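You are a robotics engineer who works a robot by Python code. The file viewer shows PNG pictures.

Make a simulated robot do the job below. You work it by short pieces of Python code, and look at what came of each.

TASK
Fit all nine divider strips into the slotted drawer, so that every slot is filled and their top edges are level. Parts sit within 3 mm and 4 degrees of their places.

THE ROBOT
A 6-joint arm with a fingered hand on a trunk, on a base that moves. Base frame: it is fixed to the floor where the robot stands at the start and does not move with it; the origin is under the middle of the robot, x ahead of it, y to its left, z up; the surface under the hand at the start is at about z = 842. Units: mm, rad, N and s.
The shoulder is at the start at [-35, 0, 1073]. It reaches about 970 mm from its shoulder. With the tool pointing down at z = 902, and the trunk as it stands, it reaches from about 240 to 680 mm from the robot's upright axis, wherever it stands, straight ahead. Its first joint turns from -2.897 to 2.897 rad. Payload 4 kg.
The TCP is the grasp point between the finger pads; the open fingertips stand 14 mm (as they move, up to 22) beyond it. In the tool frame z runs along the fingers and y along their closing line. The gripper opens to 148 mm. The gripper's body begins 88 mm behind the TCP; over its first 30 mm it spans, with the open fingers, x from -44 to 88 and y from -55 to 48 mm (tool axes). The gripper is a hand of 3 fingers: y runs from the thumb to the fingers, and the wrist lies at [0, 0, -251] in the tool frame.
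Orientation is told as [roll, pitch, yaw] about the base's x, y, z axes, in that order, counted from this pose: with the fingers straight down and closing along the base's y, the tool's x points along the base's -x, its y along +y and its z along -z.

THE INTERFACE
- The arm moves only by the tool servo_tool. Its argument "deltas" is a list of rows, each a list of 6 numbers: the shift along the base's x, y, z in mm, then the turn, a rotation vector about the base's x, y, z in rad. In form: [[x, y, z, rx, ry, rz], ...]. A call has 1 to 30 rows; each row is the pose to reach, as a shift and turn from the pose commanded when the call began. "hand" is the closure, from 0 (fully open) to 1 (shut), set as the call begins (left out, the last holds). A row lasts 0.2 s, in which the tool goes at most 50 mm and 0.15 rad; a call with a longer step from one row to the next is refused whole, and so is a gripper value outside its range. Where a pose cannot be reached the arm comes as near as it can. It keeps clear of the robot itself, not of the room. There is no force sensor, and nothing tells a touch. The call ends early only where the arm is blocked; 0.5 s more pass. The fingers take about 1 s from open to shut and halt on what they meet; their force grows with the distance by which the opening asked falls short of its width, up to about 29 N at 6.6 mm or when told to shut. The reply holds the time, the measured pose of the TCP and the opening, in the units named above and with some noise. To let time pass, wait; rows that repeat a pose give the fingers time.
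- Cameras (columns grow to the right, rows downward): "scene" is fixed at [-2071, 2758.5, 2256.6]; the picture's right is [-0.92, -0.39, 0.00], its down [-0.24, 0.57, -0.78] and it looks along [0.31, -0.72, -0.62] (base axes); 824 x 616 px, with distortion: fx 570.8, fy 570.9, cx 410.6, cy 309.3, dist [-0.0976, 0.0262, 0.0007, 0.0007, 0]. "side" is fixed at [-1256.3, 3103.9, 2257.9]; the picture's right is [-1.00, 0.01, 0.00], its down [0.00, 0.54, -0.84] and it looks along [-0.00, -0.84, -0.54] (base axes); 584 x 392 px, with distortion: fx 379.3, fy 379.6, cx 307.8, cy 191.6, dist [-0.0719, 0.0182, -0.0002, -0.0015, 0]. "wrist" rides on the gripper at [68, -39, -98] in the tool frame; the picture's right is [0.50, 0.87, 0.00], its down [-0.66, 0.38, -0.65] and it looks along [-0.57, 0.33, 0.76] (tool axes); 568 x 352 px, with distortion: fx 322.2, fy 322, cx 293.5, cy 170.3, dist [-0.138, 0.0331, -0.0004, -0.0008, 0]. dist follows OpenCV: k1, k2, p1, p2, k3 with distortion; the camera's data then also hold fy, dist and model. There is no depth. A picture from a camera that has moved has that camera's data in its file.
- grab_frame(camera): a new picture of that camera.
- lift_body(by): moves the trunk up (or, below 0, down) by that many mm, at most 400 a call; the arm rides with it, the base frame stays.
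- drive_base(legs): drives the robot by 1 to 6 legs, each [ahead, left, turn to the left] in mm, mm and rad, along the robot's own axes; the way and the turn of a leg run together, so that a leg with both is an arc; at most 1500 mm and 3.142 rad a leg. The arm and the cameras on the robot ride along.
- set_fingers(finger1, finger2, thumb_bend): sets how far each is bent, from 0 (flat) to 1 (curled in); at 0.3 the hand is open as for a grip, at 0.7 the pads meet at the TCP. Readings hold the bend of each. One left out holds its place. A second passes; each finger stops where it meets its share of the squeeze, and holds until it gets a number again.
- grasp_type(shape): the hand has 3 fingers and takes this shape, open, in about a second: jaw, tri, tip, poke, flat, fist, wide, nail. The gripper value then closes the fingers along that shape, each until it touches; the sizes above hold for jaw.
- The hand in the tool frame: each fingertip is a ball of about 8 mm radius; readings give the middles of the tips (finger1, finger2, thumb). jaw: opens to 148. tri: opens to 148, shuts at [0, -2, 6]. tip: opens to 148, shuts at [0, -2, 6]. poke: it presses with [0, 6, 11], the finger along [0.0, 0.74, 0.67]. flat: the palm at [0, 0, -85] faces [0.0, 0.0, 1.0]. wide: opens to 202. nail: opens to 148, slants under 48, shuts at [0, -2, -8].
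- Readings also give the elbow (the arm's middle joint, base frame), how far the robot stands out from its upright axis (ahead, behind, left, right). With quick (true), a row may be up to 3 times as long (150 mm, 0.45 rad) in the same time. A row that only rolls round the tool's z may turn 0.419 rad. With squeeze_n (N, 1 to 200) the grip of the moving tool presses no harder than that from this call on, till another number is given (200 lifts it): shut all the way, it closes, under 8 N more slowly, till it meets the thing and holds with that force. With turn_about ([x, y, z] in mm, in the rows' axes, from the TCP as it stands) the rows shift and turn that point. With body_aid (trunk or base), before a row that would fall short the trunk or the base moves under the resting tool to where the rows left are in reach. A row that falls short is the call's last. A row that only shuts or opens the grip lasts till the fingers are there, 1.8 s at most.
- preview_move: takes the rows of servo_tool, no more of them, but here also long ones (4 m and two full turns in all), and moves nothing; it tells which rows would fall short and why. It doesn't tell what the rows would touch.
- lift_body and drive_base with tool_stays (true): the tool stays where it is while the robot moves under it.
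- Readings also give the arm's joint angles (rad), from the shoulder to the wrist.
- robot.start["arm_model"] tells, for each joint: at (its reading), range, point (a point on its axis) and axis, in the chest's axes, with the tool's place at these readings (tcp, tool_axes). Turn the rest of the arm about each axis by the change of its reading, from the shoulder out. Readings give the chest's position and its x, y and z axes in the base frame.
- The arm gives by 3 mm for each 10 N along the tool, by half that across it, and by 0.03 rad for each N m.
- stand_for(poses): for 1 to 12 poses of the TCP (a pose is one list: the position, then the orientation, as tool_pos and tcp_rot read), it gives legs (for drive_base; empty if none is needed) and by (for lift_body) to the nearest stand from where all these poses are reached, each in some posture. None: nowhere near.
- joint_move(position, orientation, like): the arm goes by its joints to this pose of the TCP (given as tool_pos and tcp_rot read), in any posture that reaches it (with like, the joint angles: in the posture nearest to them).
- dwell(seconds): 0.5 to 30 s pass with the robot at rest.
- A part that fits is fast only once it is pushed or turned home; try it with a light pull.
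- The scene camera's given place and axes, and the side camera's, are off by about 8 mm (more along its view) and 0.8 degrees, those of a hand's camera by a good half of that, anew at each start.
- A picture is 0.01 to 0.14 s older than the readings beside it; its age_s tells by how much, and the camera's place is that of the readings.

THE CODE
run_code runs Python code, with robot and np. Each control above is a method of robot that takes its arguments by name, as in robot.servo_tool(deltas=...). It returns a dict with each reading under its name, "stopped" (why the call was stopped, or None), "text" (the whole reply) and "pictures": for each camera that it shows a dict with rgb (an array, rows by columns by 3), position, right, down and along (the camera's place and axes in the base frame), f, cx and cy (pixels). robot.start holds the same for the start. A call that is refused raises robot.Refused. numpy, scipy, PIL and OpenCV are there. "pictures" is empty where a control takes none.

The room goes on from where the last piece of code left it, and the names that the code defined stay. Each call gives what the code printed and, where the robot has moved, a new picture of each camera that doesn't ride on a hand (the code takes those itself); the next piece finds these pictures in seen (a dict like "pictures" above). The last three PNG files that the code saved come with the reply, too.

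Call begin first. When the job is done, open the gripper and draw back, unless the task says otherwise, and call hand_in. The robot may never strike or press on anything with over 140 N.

Request:
begin()

```text
The code runs in /workdir/runs/start0.
t: 0.0
tool_pos: [410.2, -139.6, 1129.6]
tcp_rot: [0.0, 0.0, 0.0]
width: 147.9
shape: jaw
bend: [0.3, 0.3, 0.3]
fingertips: [[70.6, 40.6, 5.7], [-71.6, 40.7, 5.9], [0.2, -81.5, 6.0]]
joint angles: [0.346, 0.068, 0.0, 1.592, 0.059, 1.321, -1.927]
elbow: [85.7, -19.1, 1428.3]
trunk travel left (down, up): [-225.0, 92.0]
robot x, y, heading: [-0.5, -1.5, 0.001]
stands out: [493.0, 302.0, 349.0, 260.0]
chest position: [-64.5, -0.8, 1077.8]
chest axes: [[0.9857, 0.0, -0.1686], [0.0, 1.0, 0.0], [0.1686, 0.0, 0.9857]]
at 0 s; pictures: scene, side
```

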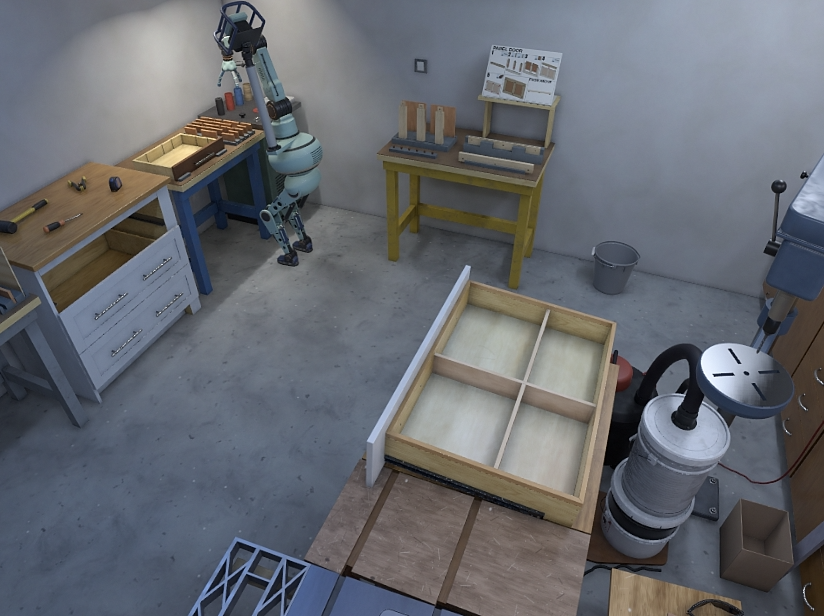

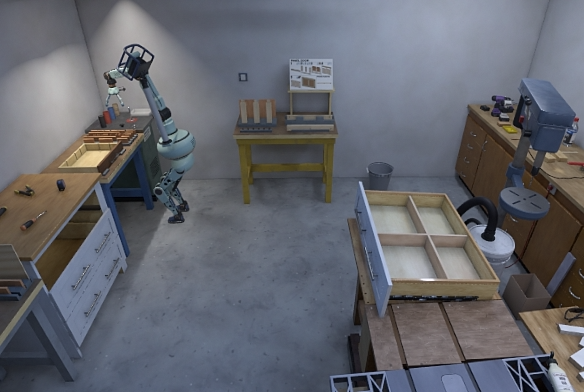

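```python
from PIL import Image
import cv2, json
print(robot.start.keys())
print(robot.start['arm_model'])
r=robot.grab_frame(camera='wrist')
print(r.keys())
p=r['pictures']['wrist']
print({k:v for k,v in p.items() if k!='rgb'})
Image.fromarray(p['rgb']).resize((1136,704),Image.LANCZOS).save('w.png')
s=robot.start['pictures']['scene']['rgb']
Image.fromarray(s[60:220,110:320]).resize((1260,960),Image.LANCZOS).save('s.png')
s=robot.start['pictures']['side']['rgb']
Image.fromarray(s[90:200,40:170]).resize((1040,880),Image.LANCZOS).save('s2.png')
```

```text
dict_keys(['stopped', 'text', 't', 'tool_pos', 'tcp_rot', 'width', 'shape', 'bend', 'fingertips', 'joint angles', 'elbow', 'trunk travel left (down, up)', 'robot x, y, heading', 'stands out', 'chest position', 'chest axes', 'pictures', 'arm_model'])
{'at': [0.34627, 0.06842, 0.0, 1.59244, 0.05899, 1.32174, -1.92702], 'range': [[-2.86234, 2.86234], [-1.46608, 2.05949], [0.0, 0.0], [0.03491, 2.56563], [-2.86234, 2.86234], [-2.00713, 2.00713], [-3.00197, 3.00197]], 'point': [[30.0, 0.0, -167.5], [30.0, 0.0, 0.0], [37.2, -2.6, 112.1], [89.7, -21.6, 370.9], [196.6, -60.1, 398.9], [416.7, -139.5, 377.8], [428.5, -139.5, 308.8]], 'axis': [[0.0, 0.0, -1.0], [0.3393, 0.9407, 0.0], [0.0, 0.0, 0.0], [0.3393, 0.9407, 0.0], [0.9369, -0.338, -0.0898], [0.3437, 0.9372, 0.0587], [0.1686, -0.0001, -0.9857]], 'slides': [False, False, False, False, False, False, False], 'tcp': [459.0, -139.5, 130.7], 'tool_axes': [[-0.9857, 0.0, -0.1686], [0.0, 1.0, -0.0001], [0.1686, -0.0001, -0.9857]]}
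dict_keys(['stopped', 'text', 'taken', 'pictures'])
{'position': array([ 341. , -179.3, 1225.9]), 'right': array([-4.996e-01,  8.662e-01,  6.000e-04]), 'down': array([0.6556, 0.3777, 0.6538]), 'along': array([ 0.5661,  0.3271, -0.7567]), 'f': 322.2, 'cx': 293.5, 'cy': 170.3, 'fy': 322.0, 'dist': array([-0.138 ,  0.0331, -0.0004, -0.0008,  0.    ]), 'model': 'radial', 'age_s': 0.037}
at 0 s; pictures: w.png, s.png, s2.png
```

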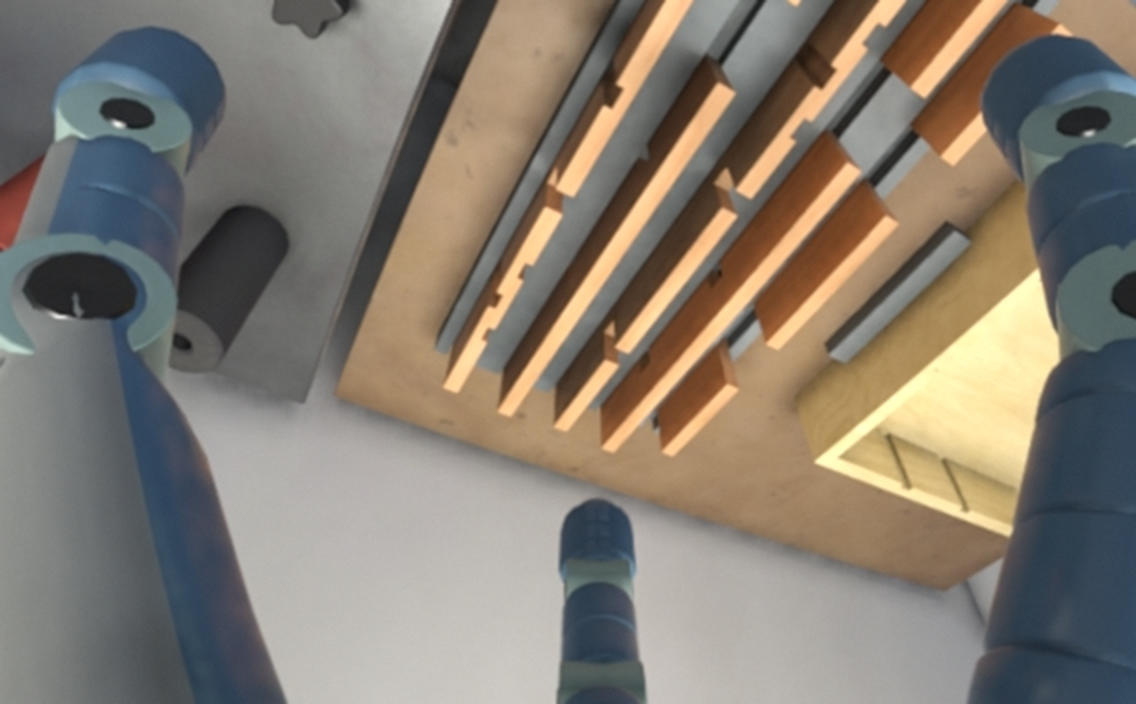

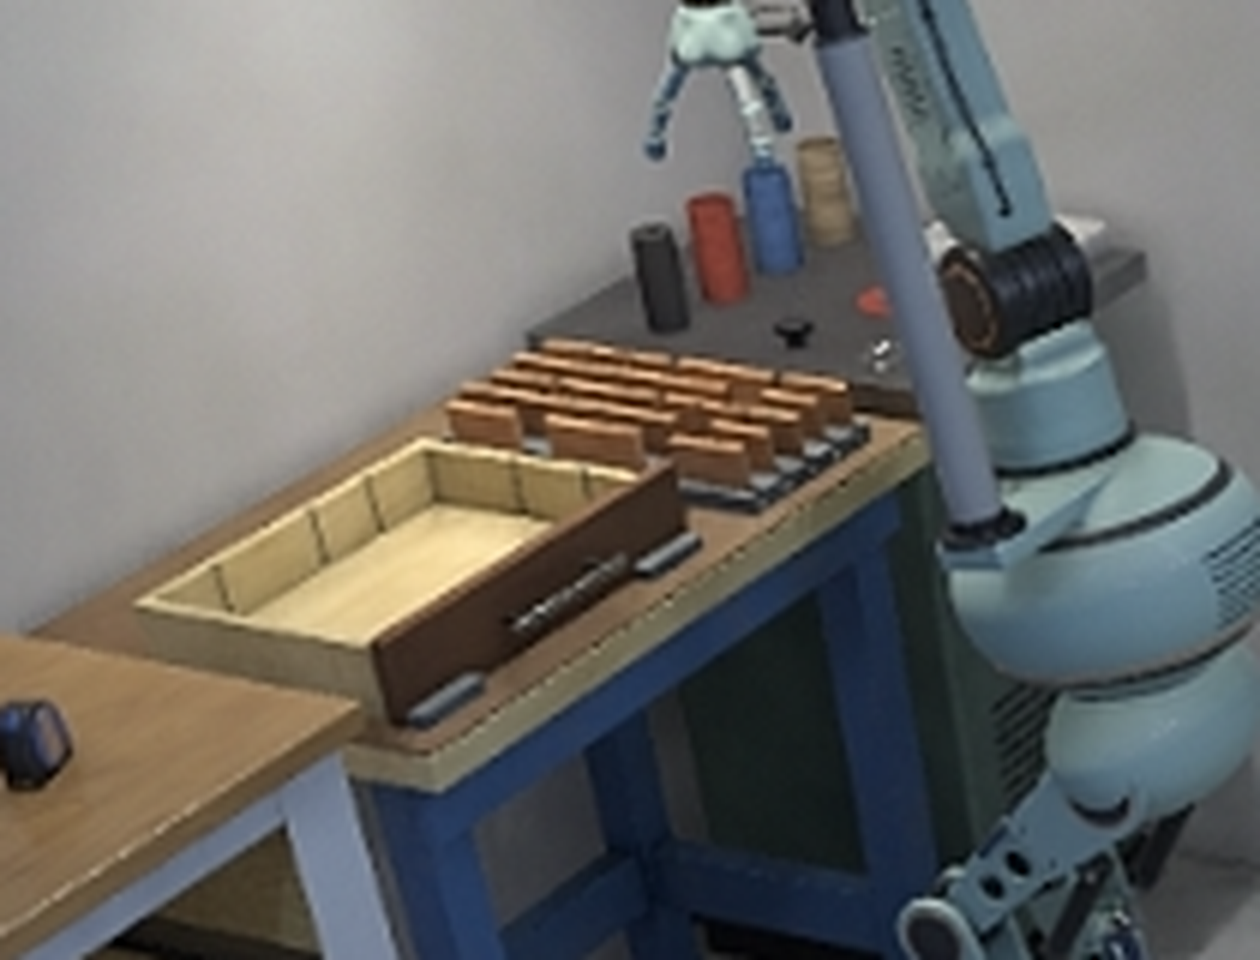

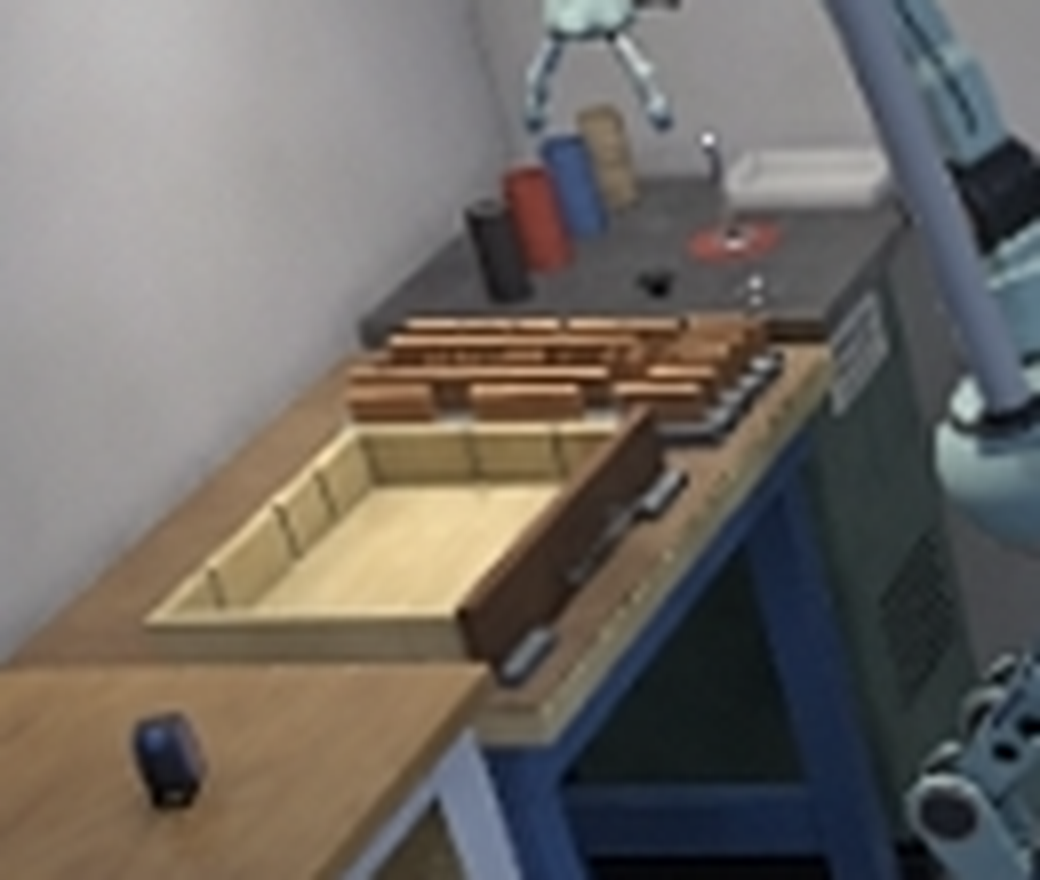

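```python
import time, pickle
from scipy.spatial.transform import Rotation as Rot
R0=np.diag([-1.,1,-1])
def rpy2R(rpy): return Rot.from_euler('xyz',rpy).as_matrix()@R0
def R2rpy(R): return Rot.from_matrix(R@R0.T).as_euler('xyz')
S={'last':robot.start}
CMD={'p':np.array(robot.start['tool_pos'],float),'R':rpy2R(robot.start['tcp_rot'])}
def upd(r):
    if 'tool_pos' in r: S['last']=r
    return r
def meas():
    r=S['last']; return np.array(r['tool_pos'],float), rpy2R(r['tcp_rot'])
def rows_to(p,R,step=40,astep=0.12,nmin=1):
    dp=np.array(p,float)-CMD['p']; rv=Rot.from_matrix(R@CMD['R'].T).as_rotvec()
    n=int(max(nmin,np.ceil(np.linalg.norm(dp)/step),np.ceil(np.linalg.norm(rv)/astep)))
    return [list(np.r_[dp,rv]*(i+1)/n) for i in range(n)]
def goto(p,R=None,step=40,astep=0.12,hold=0,quiet=False,**kw):
    if R is None: R=CMD['R']
    R=np.array(R)
    if R.shape==(3,): R=rpy2R(R)
    p=np.array(p,float)
    while True:
        rows=rows_to(p,R,step,astep)
        part=rows[:28]
        last=len(part)==len(rows)
        if last: part=part+[part[-1]]*min(hold,30-len(part))
        r=upd(robot.servo_tool(deltas=part,**kw))
        d=np.array(part[-1]); CMD['p']=CMD['p']+d[:3]; CMD['R']=Rot.from_rotvec(d[3:]).as_matrix()@CMD['R']
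        if r['stopped']:
            print('STOPPED',r['stopped']); print(r['text'])
            CMD['p'],CMD['R']=meas()
            return r
        if last: break
    pm,Rm=meas()
    if not quiet: print('at',pm,np.round(r['tcp_rot'],3),'err',np.round(pm-p,1),np.round(Rot.from_matrix(Rm@R.T).as_rotvec(),3),'w',r['width'])
    return r
def prev(p,R):
    R=np.array(R)
    if R.shape==(3,): R=rpy2R(R)
    dp=np.array(p,float)-CMD['p']; rv=Rot.from_matrix(R@CMD['R'].T).as_rotvec()
    return robot.preview_move(deltas=[list(np.r_[dp,rv])])['text']
PICS={}
def snap(name,save=None,scale=2):
    r=robot.grab_frame(camera='wrist'); p=dict(r['pictures']['wrist'])
    p['tool_pos'],p['tool_R']=meas()
    p['cmd_p']=CMD['p'].copy();p['cmd_R']=CMD['R'].copy()
    PICS[name]=p
    if save: Image.fromarray(p['rgb']).resize((568*scale,352*scale),Image.LANCZOS).save(save)
    return p
print(r['text'])
# camera in tool
pm,Rm=meas()
p0=p
Rc=np.array([p['right'],p['down'],p['along']]).T
print(Rm.T@(p['position']-pm)); print(Rm.T@Rc)
RTC=Rm.T@Rc; PTC=np.array([68,-39,-98.])
def tool_for_cam(cpos,along,right):
    a=np.array(along,float);a/=np.linalg.norm(a); rr=np.array(right,float); rr-=a*(a@rr); rr/=np.linalg.norm(rr)
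    Rc=np.array([rr,np.cross(a,rr),a]).T
    U,_,Vt=np.linalg.svd(Rc@RTC.T); Rt=U@Vt
    return np.array(cpos)-Rt@PTC, Rt
for right in ([0,1,0],[0,-1,0],[1,0,0],[-1,0,0]):
    pt,Rt=tool_for_cam([450,-150,1250],[0,0,-1],right)
    print(right,pt.round(),R2rpy(Rt).round(2),prev(pt,Rt))
```

```text
taken
[ 69.2 -39.7 -96.3]
[[ 4.996e-01 -6.556e-01 -5.661e-01]
 [ 8.662e-01  3.777e-01  3.271e-01]
 [-6.000e-04 -6.538e-01  7.567e-01]]
[0, 1, 0] [ 445. -150. 1125.] [-0.41  0.6  -0.65] would fall short: row 1 (row 1: joint 5 at its end (1 is at the shoulder); short by 9.0 mm and 0.175 rad; no clear posture reaches the last pose from here; it does with the base 100.0 mm ahead and 0.0 to the left; it does with the tool turned by [0.052, -0.244, -0.052] rad about the base axes; with body_aid the robot looks for a place from which the rows are in reach)
fingertips at the last pose, as now bent (base frame): [[410.0, -79.0, 1146.0], [503.0, -150.0, 1066.0], [410.0, -221.0, 1146.0]]
[0, -1, 0] [ 455. -150. 1125.] [-0.41  0.6   2.49] would fall short: row 1 (row 1: joint 6 at its end (1 is at the shoulder); short by 21.0 mm and 1.204 rad; another posture of the arm reaches the last pose; with body_aid the robot looks for a place from which the rows are in reach)
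fingertips at the last pose, as now bent (base frame): [[490.0, -221.0, 1146.0], [397.0, -150.0, 1066.0], [490.0, -79.0, 1146.0]]
[1, 0, 0] [ 450. -145. 1125.] [-0.41  0.6  -2.22] every row is in reach
fingertips at the last pose, as now bent (base frame): [[521.0, -110.0, 1146.0], [450.0, -203.0, 1066.0], [379.0, -110.0, 1146.0]]
[-1, 0, 0] [ 450. -155. 1125.] [-0.41  0.6   0.92] every row is in reach
fingertips at the last pose, as now bent (base frame): [[379.0, -190.0, 1146.0], [450.0, -97.0, 1066.0], [521.0, -190.0, 1146.0]]
at 0 s; pictures: scene, side
```

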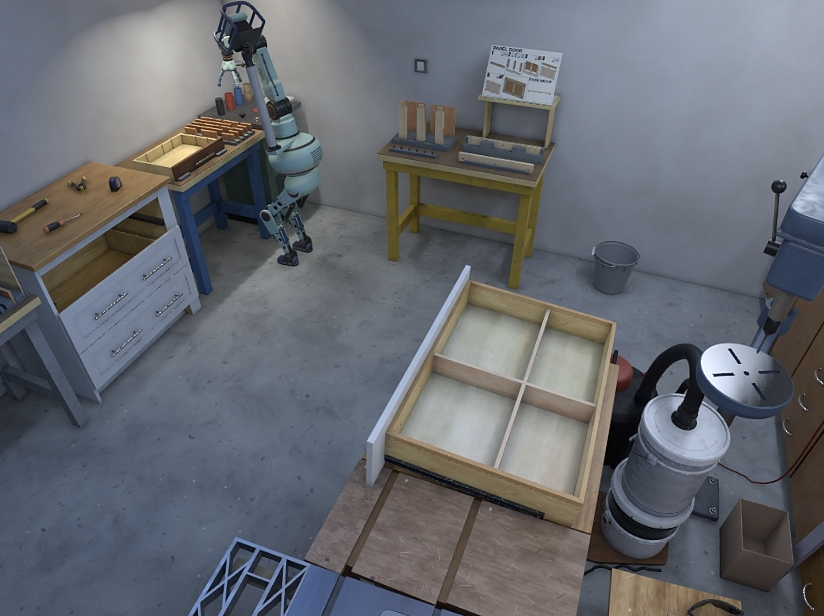

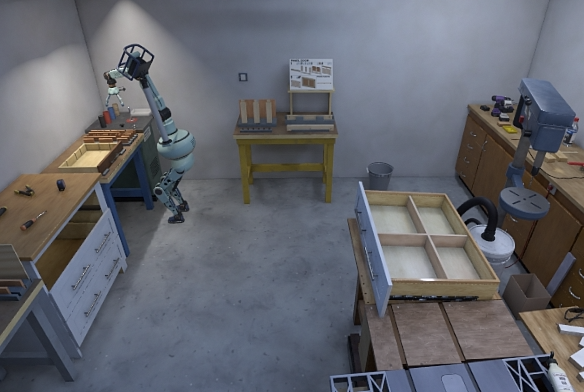

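```python
pt,Rt=tool_for_cam([450,-130,1250],[0,0,-1],[-1,0,0])
goto(pt,Rt,hold=2)
p=snap('a1','a1.png')
print(S['last']['text'])
pt,Rt=tool_for_cam([450,250,1250],[0,0,-1],[-1,0,0])
print(prev(pt,Rt))
```

```text
at [ 450.1 -134.6 1124.8] [-0.409  0.602  0.921] err [-0.2  0.2  0.2] [-0.001 -0.001  0.002] w 147.9
t: 2.8
tool_pos: [450.1, -134.6, 1124.8]
tcp_rot: [-0.409, 0.602, 0.921]
width: 147.9
shape: jaw
bend: [0.3, 0.3, 0.3]
fingertips: [[70.6, 40.6, 5.7], [-71.6, 40.7, 5.9], [0.2, -81.5, 6.0]]
joint angles: [-0.066, 0.148, 0.0, 1.663, -0.754, 1.306, -2.293]
elbow: [115.2, 6.3, 1417.2]
joints allow a turn about the tool's z of: [5.236, -0.698]
trunk travel left (down, up): [-225.0, 92.0]
robot x, y, heading: [-0.5, -1.5, 0.001]
stands out: [533.0, 302.0, 349.0, 260.0]
chest position: [-64.5, -0.9, 1077.8]
chest axes: [[0.9857, 0.0, -0.1686], [0.0, 1.0, 0.0001], [0.1686, -0.0001, 0.9857]]
every row is in reach
fingertips at the last pose, as now bent (base frame): [[379.0, 210.0, 1146.0], [450.0, 303.0, 1066.0], [521.0, 210.0, 1146.0]]
at 3 s; pictures: scene, side, a1.png
```

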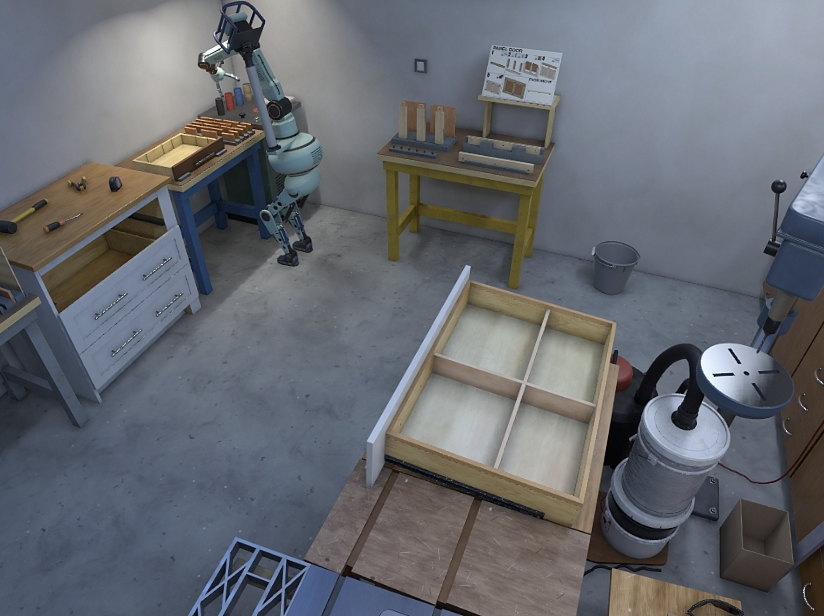

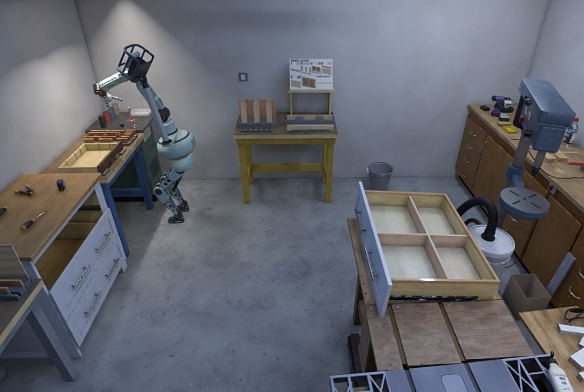

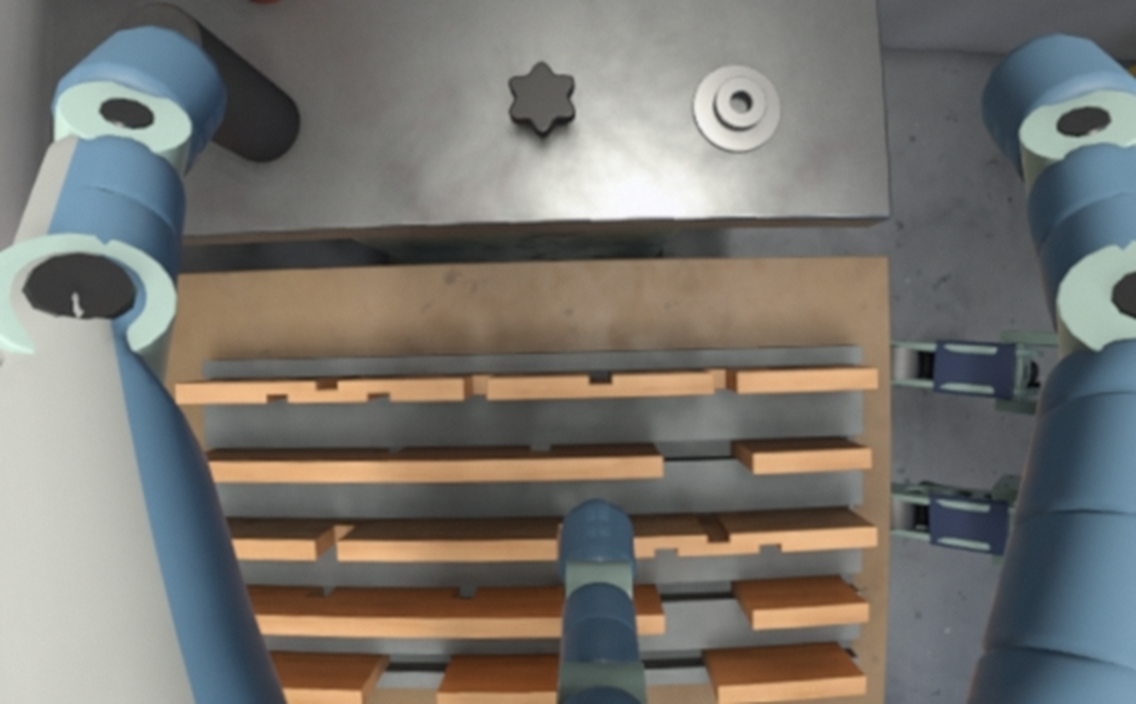

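```python
upd(robot.grasp_type(shape='wide'))
for nm,c in [('a2',[450,-20,1250]),('a3',[450,130,1250]),('a4',[450,330,1250])]:
    pt,Rt=tool_for_cam(c,[0,0,-1],[-1,0,0])
    goto(pt,Rt,hold=2)
    snap(nm,nm+'.png')
```

```text
at [ 449.5  -26.4 1122.7] [-0.411  0.598  0.92 ] err [-0.8 -1.6 -1.9] [ 0.002 -0.004  0.002] w 201.4
at [ 449.1  126.3 1123.6] [-0.411  0.598  0.92 ] err [-1.2  1.1 -1. ] [ 0.002 -0.004  0.002] w 201.4
at [ 447.1  277.7 1122.2] [-0.411  0.598  0.92 ] err [ -3.2 -47.5  -2.4] [ 0.002 -0.004  0.002] w 201.4
at 8 s; pictures: scene, side, a2.png, a3.png, a4.png
```

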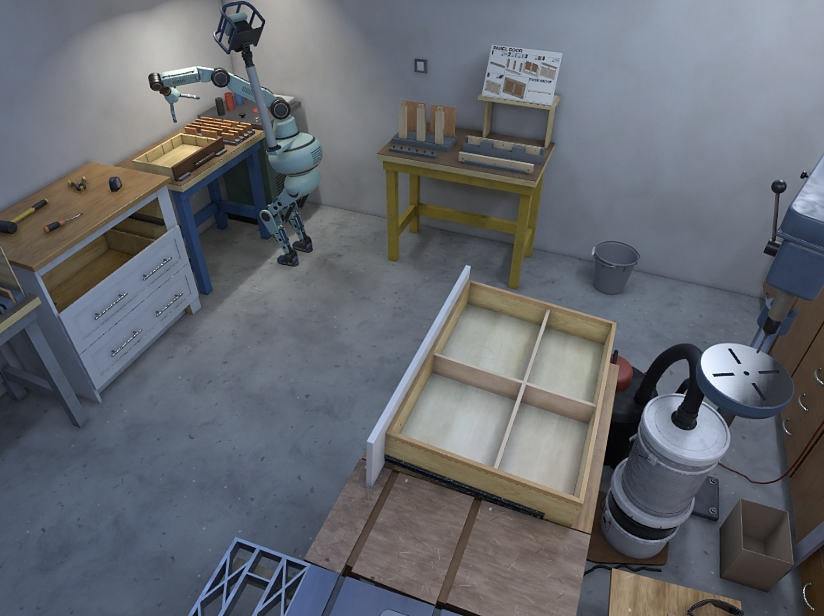

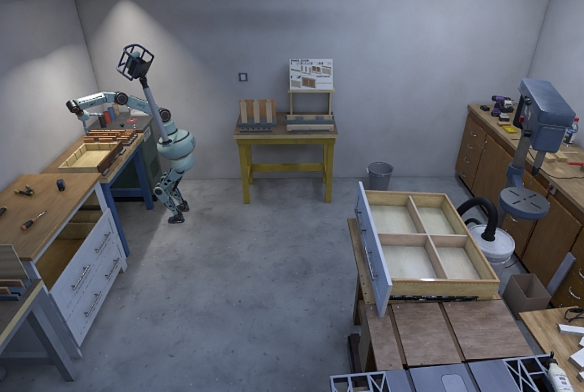

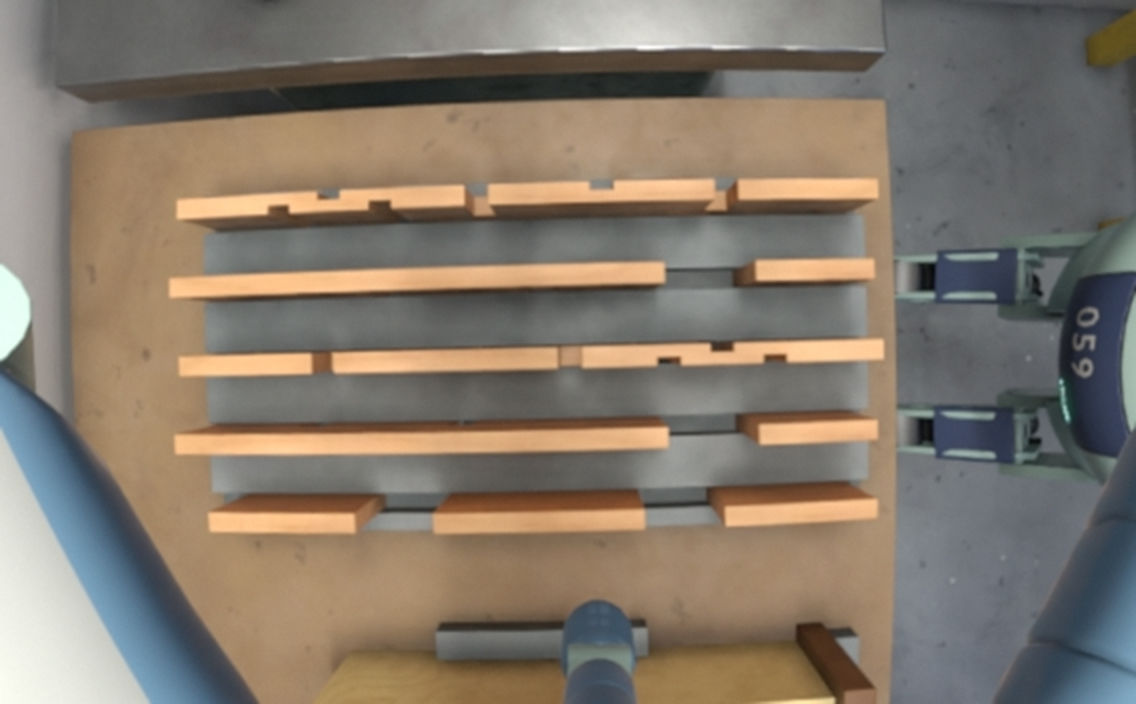

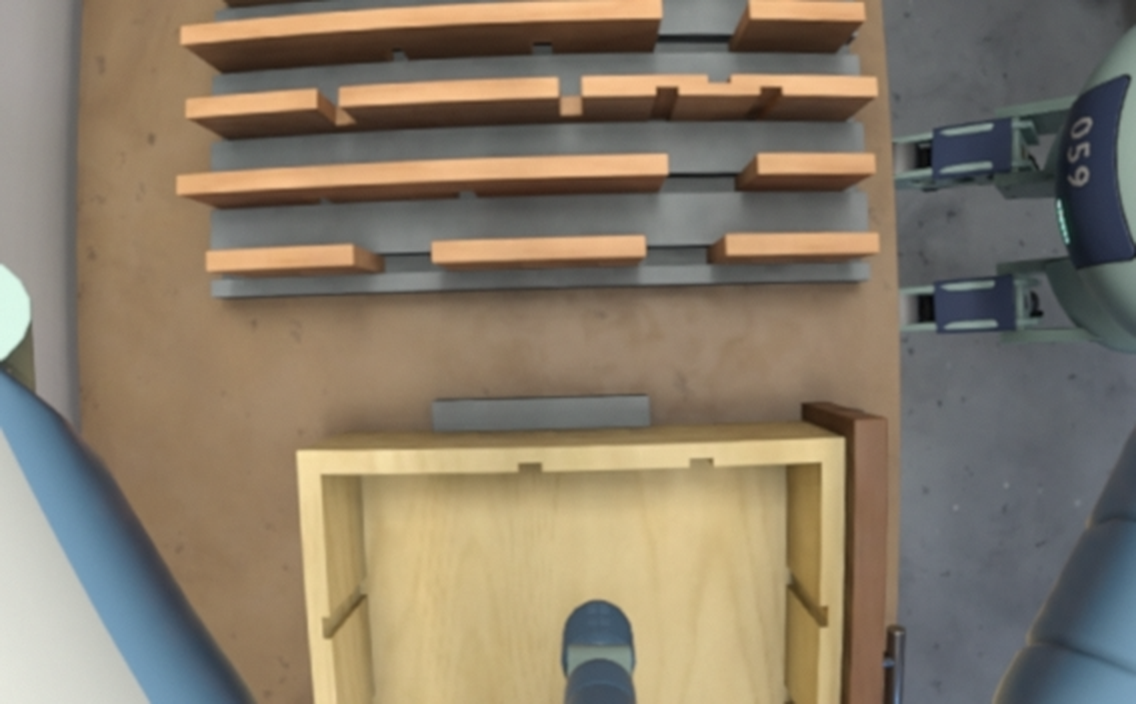

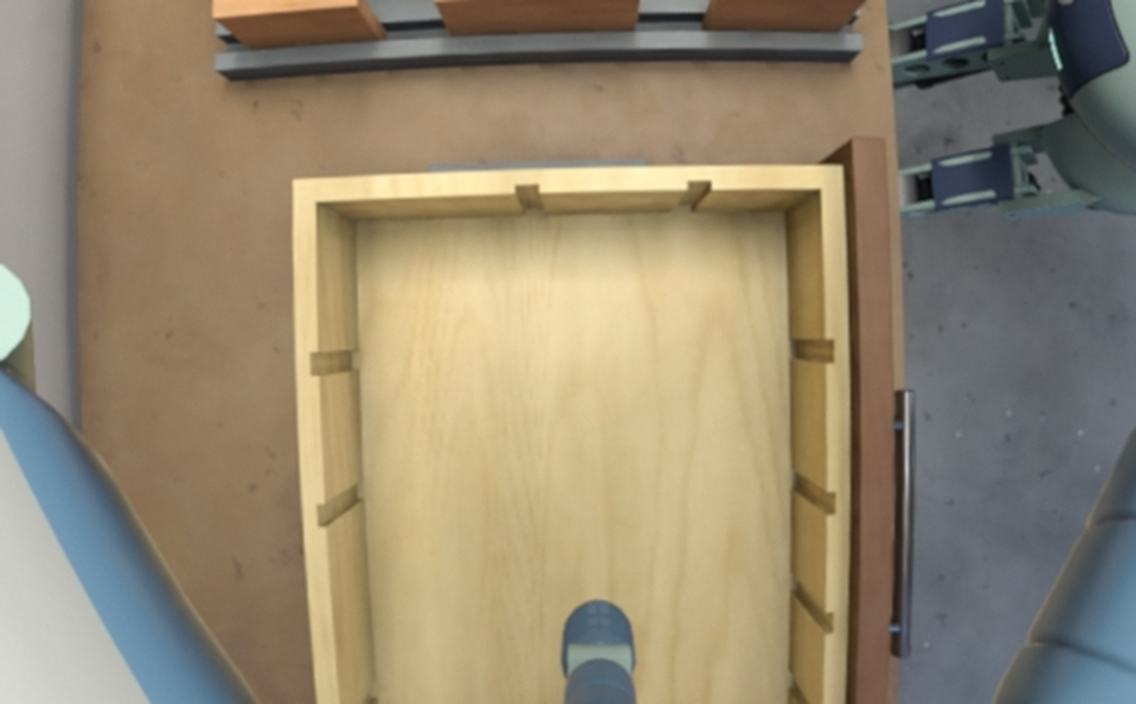

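```python
print(S['last']['text']); print(S['last']['stopped'])
print(robot.preview_move(deltas=[[0,0,0,0,0,0]])['text'])
print(robot.preview_move(deltas=[[0,-10,0,0,0,0]]))
```

```text
t: 7.6
tool_pos: [447.1, 277.7, 1122.2]
tcp_rot: [-0.411, 0.598, 0.92]
width: 201.4
shape: wide
bend: [0.04, 0.06, 0.0]
fingertips: [[95.4, 54.7, -11.6], [-94.1, 54.9, -10.7], [-0.5, -109.8, -13.4]]
joint angles: [-0.794, 0.73, 0.0, 0.766, -0.656, 2.014, -1.939]
elbow: [200.6, 196.7, 1287.5]
out of reach, approached as far as the arm can: row 4 (row 4: joint 5 at its end (1 is at the shoulder); short by 8.0 mm and 0.0 rad)
joints allow a turn about the tool's z of: [4.887, -1.047]
trunk travel left (down, up): [-225.0, 92.0]
robot x, y, heading: [-0.5, -1.5, 0.001]
stands out: [555.0, 302.0, 508.0, 260.0]
chest position: [-64.7, -1.1, 1077.8]
chest axes: [[0.9857, 0.0, -0.1685], [0.0, 1.0, 0.0003], [0.1685, -0.0003, 0.9857]]
None
every row is in reach
fingertips at the last pose, as now bent (base frame): [[354.0, 242.0, 1168.0], [449.0, 367.0, 1061.0], [544.0, 245.0, 1169.0]]
{'stopped': None, 'text': 'every row is in reach\nfingertips at the last pose, as now bent (base frame): [[354.0, 232.0, 1168.0], [449.0, 357.0, 1061.0], [544.0, 235.0, 1169.0]]', 'every row is in reach': '', 'fingertips at the last pose, as now bent (base frame)': [[354.0, 232.0, 1168.0], [449.0, 357.0, 1061.0], [544.0, 235.0, 1169.0]], 'pictures': {}}
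at 8 s; pictures: scene, side
```

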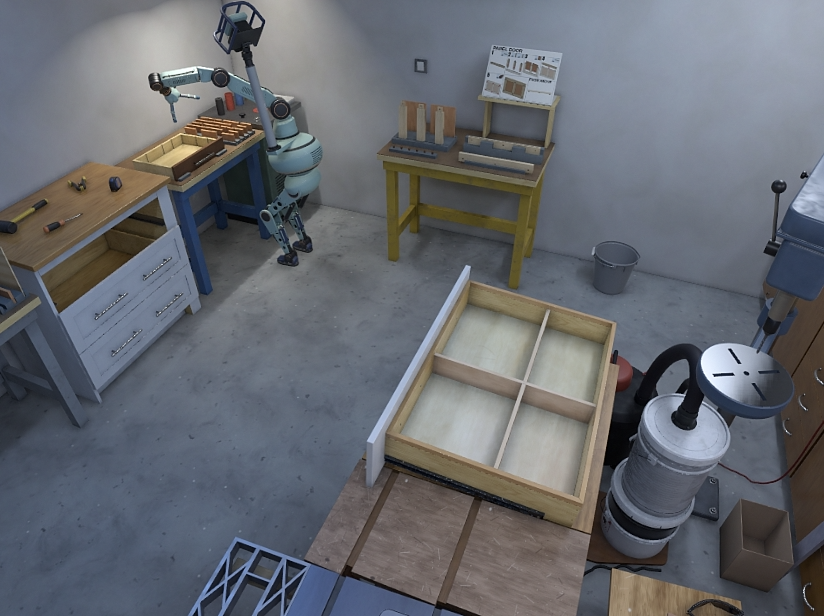

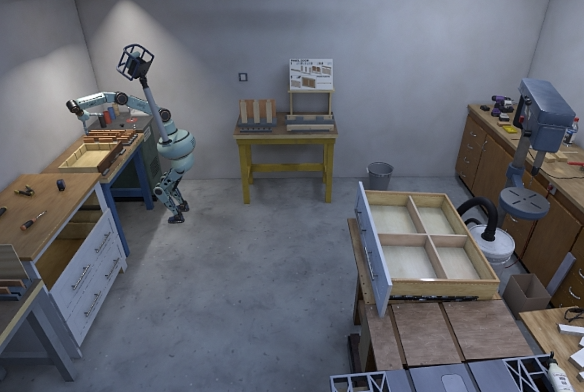

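```python
from scipy.optimize import least_squares
K=np.array([[322.2,0,293.5],[0,322.0,170.3],[0,0,1]]); DIST=np.array([-0.138,0.0331,-0.0004,-0.0008,0])
def campose(p):
    return np.array(p['position'],float), np.array([p['right'],p['down'],p['along']]).T
def undist(uv):
    uv=np.array(uv,float).reshape(-1,1,2)
    return cv2.undistortPointsIter(uv,K,DIST,None,None,(cv2.TERM_CRITERIA_COUNT|cv2.TERM_CRITERIA_EPS,50,1e-9)).reshape(-1,2)
def proj_c(Xc):
    x=Xc[...,0]/Xc[...,2]; y=Xc[...,1]/Xc[...,2]; r2=x*x+y*y
    k1,k2,p1,p2,_=DIST; f=1+k1*r2+k2*r2*r2
    xd=x*f+2*p1*x*y+p2*(r2+2*x*x); yd=y*f+p1*(r2+2*y*y)+2*p2*x*y
    return np.stack([K[0,0]*xd+K[0,2],K[1,1]*yd+K[1,2]],-1)
def proj(p,X):
    c,Rc=campose(p); return proj_c((np.array(X,float)-c)@Rc)
def ray(p,uv):
    c,Rc=campose(p); n=undist(uv)[0]; d=Rc@np.r_[n,1]; return c,d/np.linalg.norm(d)
def onz(p,uv,z):
    c,d=ray(p,uv); return c+d*(z-c[2])/d[2]
def tri(obs):
    A=np.zeros((3,3));b=np.zeros(3)
    for nm,uv in obs:
        c,d=ray(PICS[nm],uv); M=np.eye(3)-np.outer(d,d); A+=M;b+=M@c
    return np.linalg.solve(A,b)
h=lambda u,v:((u+.5)/2-.5,(v+.5)/2-.5)
print('drawer corner outer back',tri([('a3',h(297,451)),('a4',h(293,181))]))
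print('drawer corner outer front',tri([('a3',h(845,436)),('a4',h(842,165))]))
print('floor corner back',tri([('a3',h(362,470)),('a4',h(357,220))]))
print('slot',tri([('a3',h(541,470)),('a4',h(539,196))]))
print('strip mid short',tri([('a2',h(435,533)),('a3',h(432,269))]),tri([('a2',h(644,529)),('a3',h(645,258))]))
print('long3',tri([('a2',h(179,376)),('a3',h(187,120))]),tri([('a2',h(883,358)),('a3',h(877,97))]))
print('med4',tri([('a2',h(175,455)),('a3',h(177,197))]),tri([('a2',h(668,447)),('a3',h(668,176))]))
print('long1',tri([('a2',h(177,219)),('a1',h(176,404))]),tri([('a2',h(878,197)),('a1',h(877,388))]))
print('rack',tri([('a3',h(213,296)),('a4',h(216,69))]))
print('front panel',tri([('a3',h(886,419)),('a4',h(884,139))]))
```

```text
drawer corner outer back [613.92421212 192.73001556 898.32200203]
drawer corner outer front [304.59551612 183.61536805 896.69560363]
floor corner back [587.87649882 209.4948227  865.48630281]
slot [475.205645   202.3522636  893.22143993]
strip mid short [539.59798209  88.73562156 881.72919522] [417.94711644  83.36640683 888.16148639]
long3 [691.10260607  -2.25629242 890.47794017] [279.68426902 -13.8549855  888.04277941]
med4 [694.81939943  44.74002348 890.86086676] [404.69133344  36.33628518 888.00818934]
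long1 [685.18118109 -92.79926425 903.35449472] [ 290.41819443 -103.37131618  904.5058964 ]
rack [696.62393993 101.02975678 846.65544254]
front panel [286.65722787 172.50765025 911.26703008]
at 8 s; pictures: none, as the robot has not moved
```

```python
for i in range(4):
    r=upd(robot.dwell(seconds=0.5)); p=snap('tmp'); print(r['tool_pos'],r['tcp_rot'],r['joint angles'],p['position'],p['along'],p['age_s'])
CMD['p'],CMD['R']=meas()
goto([400,0,1130],[0,0,0],hold=2)
poses=[[490,-100,890,0,0,0],[650,80,890,0,0,0],[310,-60,890,0,0,0],[480,590,890,0,0,-1.57],[560,550,890,0,0,0],[350,300,890,0,0,0],[490,-100,1050,0,0,0]]
print(robot.stand_for(poses=poses))
print(S['last']['text'])
```

```text
[447.4, 277.5, 1121.9] [-0.409, 0.599, 0.921] [-0.792, 0.728, 0.0, 0.768, -0.654, 2.012, -1.939] [ 446.9  282.1 1248.1] [ 0.0028  0.0023 -1.    ] 0.054
[447.5, 277.5, 1121.9] [-0.409, 0.599, 0.921] [-0.792, 0.728, 0.0, 0.768, -0.654, 2.012, -1.939] [ 446.9  282.1 1248.1] [ 0.0028  0.0022 -1.    ] 0.031
[447.5, 277.5, 1121.9] [-0.409, 0.599, 0.921] [-0.792, 0.728, 0.0, 0.768, -0.654, 2.012, -1.939] [ 446.9  282.1 1248.1] [ 0.0028  0.0022 -1.    ] 0.042
[447.5, 277.5, 1121.9] [-0.409, 0.599, 0.921] [-0.792, 0.728, 0.0, 0.768, -0.654, 2.012, -1.939] [ 446.9  282.1 1248.1] [ 0.0028  0.0022 -1.    ] 0.053
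at [ 4.0270e+02 -2.0000e-01  1.1311e+03] [ 0.003 -0.001 -0.004] err [ 2.7 -0.2  1.1] [ 0.003 -0.001 -0.004] w 201.4
{'stopped': None, 'text': 'legs: [[150.0, 150.0, 0.0]]\nby: 0.0', 'legs': [[150.0, 150.0, 0.0]], 'by': 0.0, 'pictures': {}}
t: 12.3
tool_pos: [402.7, -0.2, 1131.1]
tcp_rot: [0.003, -0.001, -0.004]
width: 201.4
shape: wide
bend: [0.04, 0.06, 0.0]
fingertips: [[95.4, 54.7, -11.6], [-94.1, 54.9, -10.7], [-0.5, -109.8, -13.4]]
joint angles: [0.005, -0.019, 0.0, 1.689, 0.003, 1.302, -1.573]
elbow: [58.0, -1.4, 1437.7]
joints allow a turn about the tool's z of: [4.538, -1.396]
trunk travel left (down, up): [-225.0, 92.0]
robot x, y, heading: [-0.5, -1.5, 0.001]
stands out: [510.0, 302.0, 349.0, 260.0]
chest position: [-64.4, -0.6, 1077.8]
chest axes: [[0.9857, 0.0, -0.1687], [0.0, 1.0, -0.0002], [0.1687, 0.0002, 0.9857]]
at 12 s; pictures: scene, side
```

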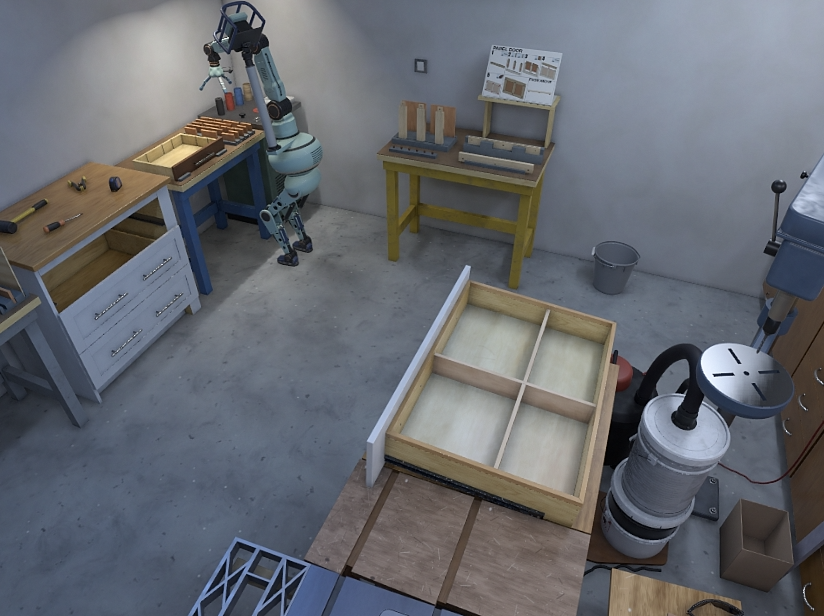

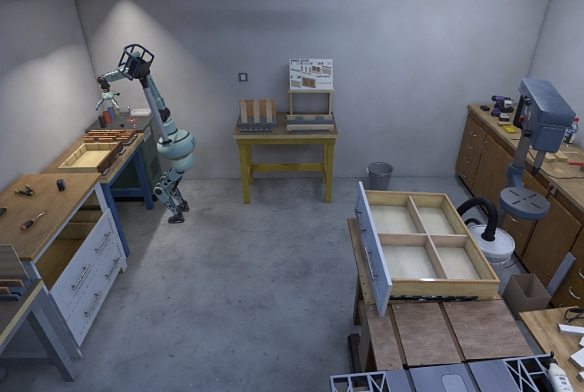

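```python
r=upd(robot.drive_base(legs=[[0,230,0]])); print(r['text'])
CMD['p'],CMD['R']=meas()
def short(r): return 'out of reach' in r['text'] or 'short' in r['text']
_goto=goto
def goto(p,R=None,**kw):
    r=_goto(p,R,**kw)
    if short(r):
        print('SHORT:',[l for l in r['text'].split('\n') if 'short' in l or 'reach' in l]); CMD['p'],CMD['R']=meas()
    return r
pt,Rt=tool_for_cam([450,430,1250],[0,0,-1],[-1,0,0])
print(prev(pt,Rt))
```

```text
t: 14.8
tool_pos: [401.4, 232.5, 1131.1]
tcp_rot: [0.001, -0.001, 0.004]
width: 201.4
shape: wide
bend: [0.04, 0.06, 0.0]
fingertips: [[95.4, 54.7, -11.6], [-94.1, 54.9, -10.7], [-0.5, -109.8, -13.4]]
joint angles: [0.002, -0.019, 0.0, 1.689, 0.0, 1.302, -1.571]
elbow: [56.7, 226.9, 1437.8]
trunk travel left (down, up): [-225.0, 92.0]
robot x, y, heading: [1.7, 230.9, 0.005]
stands out: [510.0, 302.0, 350.0, 260.0]
chest position: [-64.7, 231.2, 1078.5]
chest axes: [[0.9857, 0.0042, -0.1686], [-0.0044, 1.0, -0.0009], [0.1686, 0.0016, 0.9857]]
every row is in reach
fingertips at the last pose, as now bent (base frame): [[355.0, 390.0, 1171.0], [450.0, 514.0, 1062.0], [545.0, 391.0, 1171.0]]
at 15 s; pictures: scene, side
```

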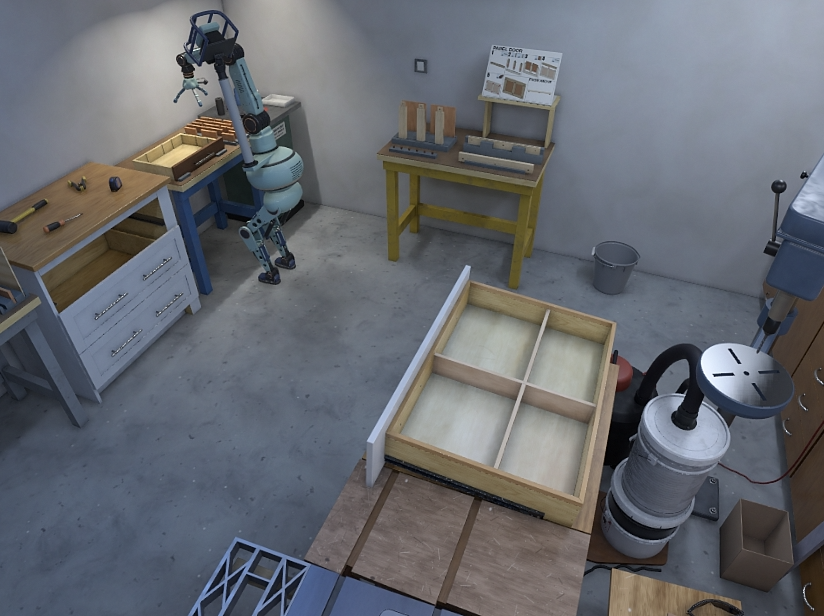

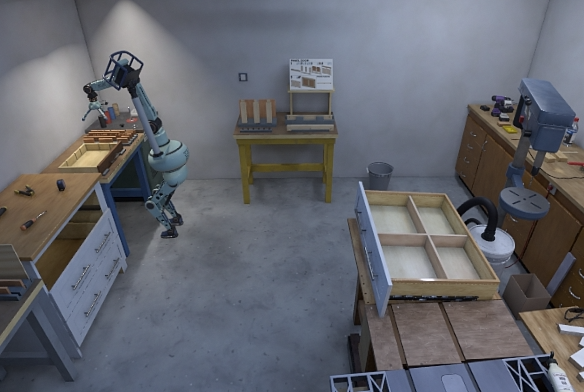

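```python
def view(nm,c,along,right,save=None,wait=0.6):
    pt,Rt=tool_for_cam(c,along,right)
    t=prev(pt,Rt)
    if 'every row' not in t: print(nm,'no:',t[:200]); return False
    goto(pt,Rt,hold=1,quiet=True); upd(robot.dwell(seconds=wait)); snap(nm,save); return True
view('b1',[450,400,1270],[0,0,-1],[-1,0,0],'b1.png')
view('b2',[450,490,1200],[0,0,-1],[-1,0,0],'b2.png')
view('b3',[450,420,1130],[0,0.4,-1],[-1,0,0],'b3.png')
```

```text
at 22 s; pictures: scene, side, b1.png, b2.png, b3.png
```

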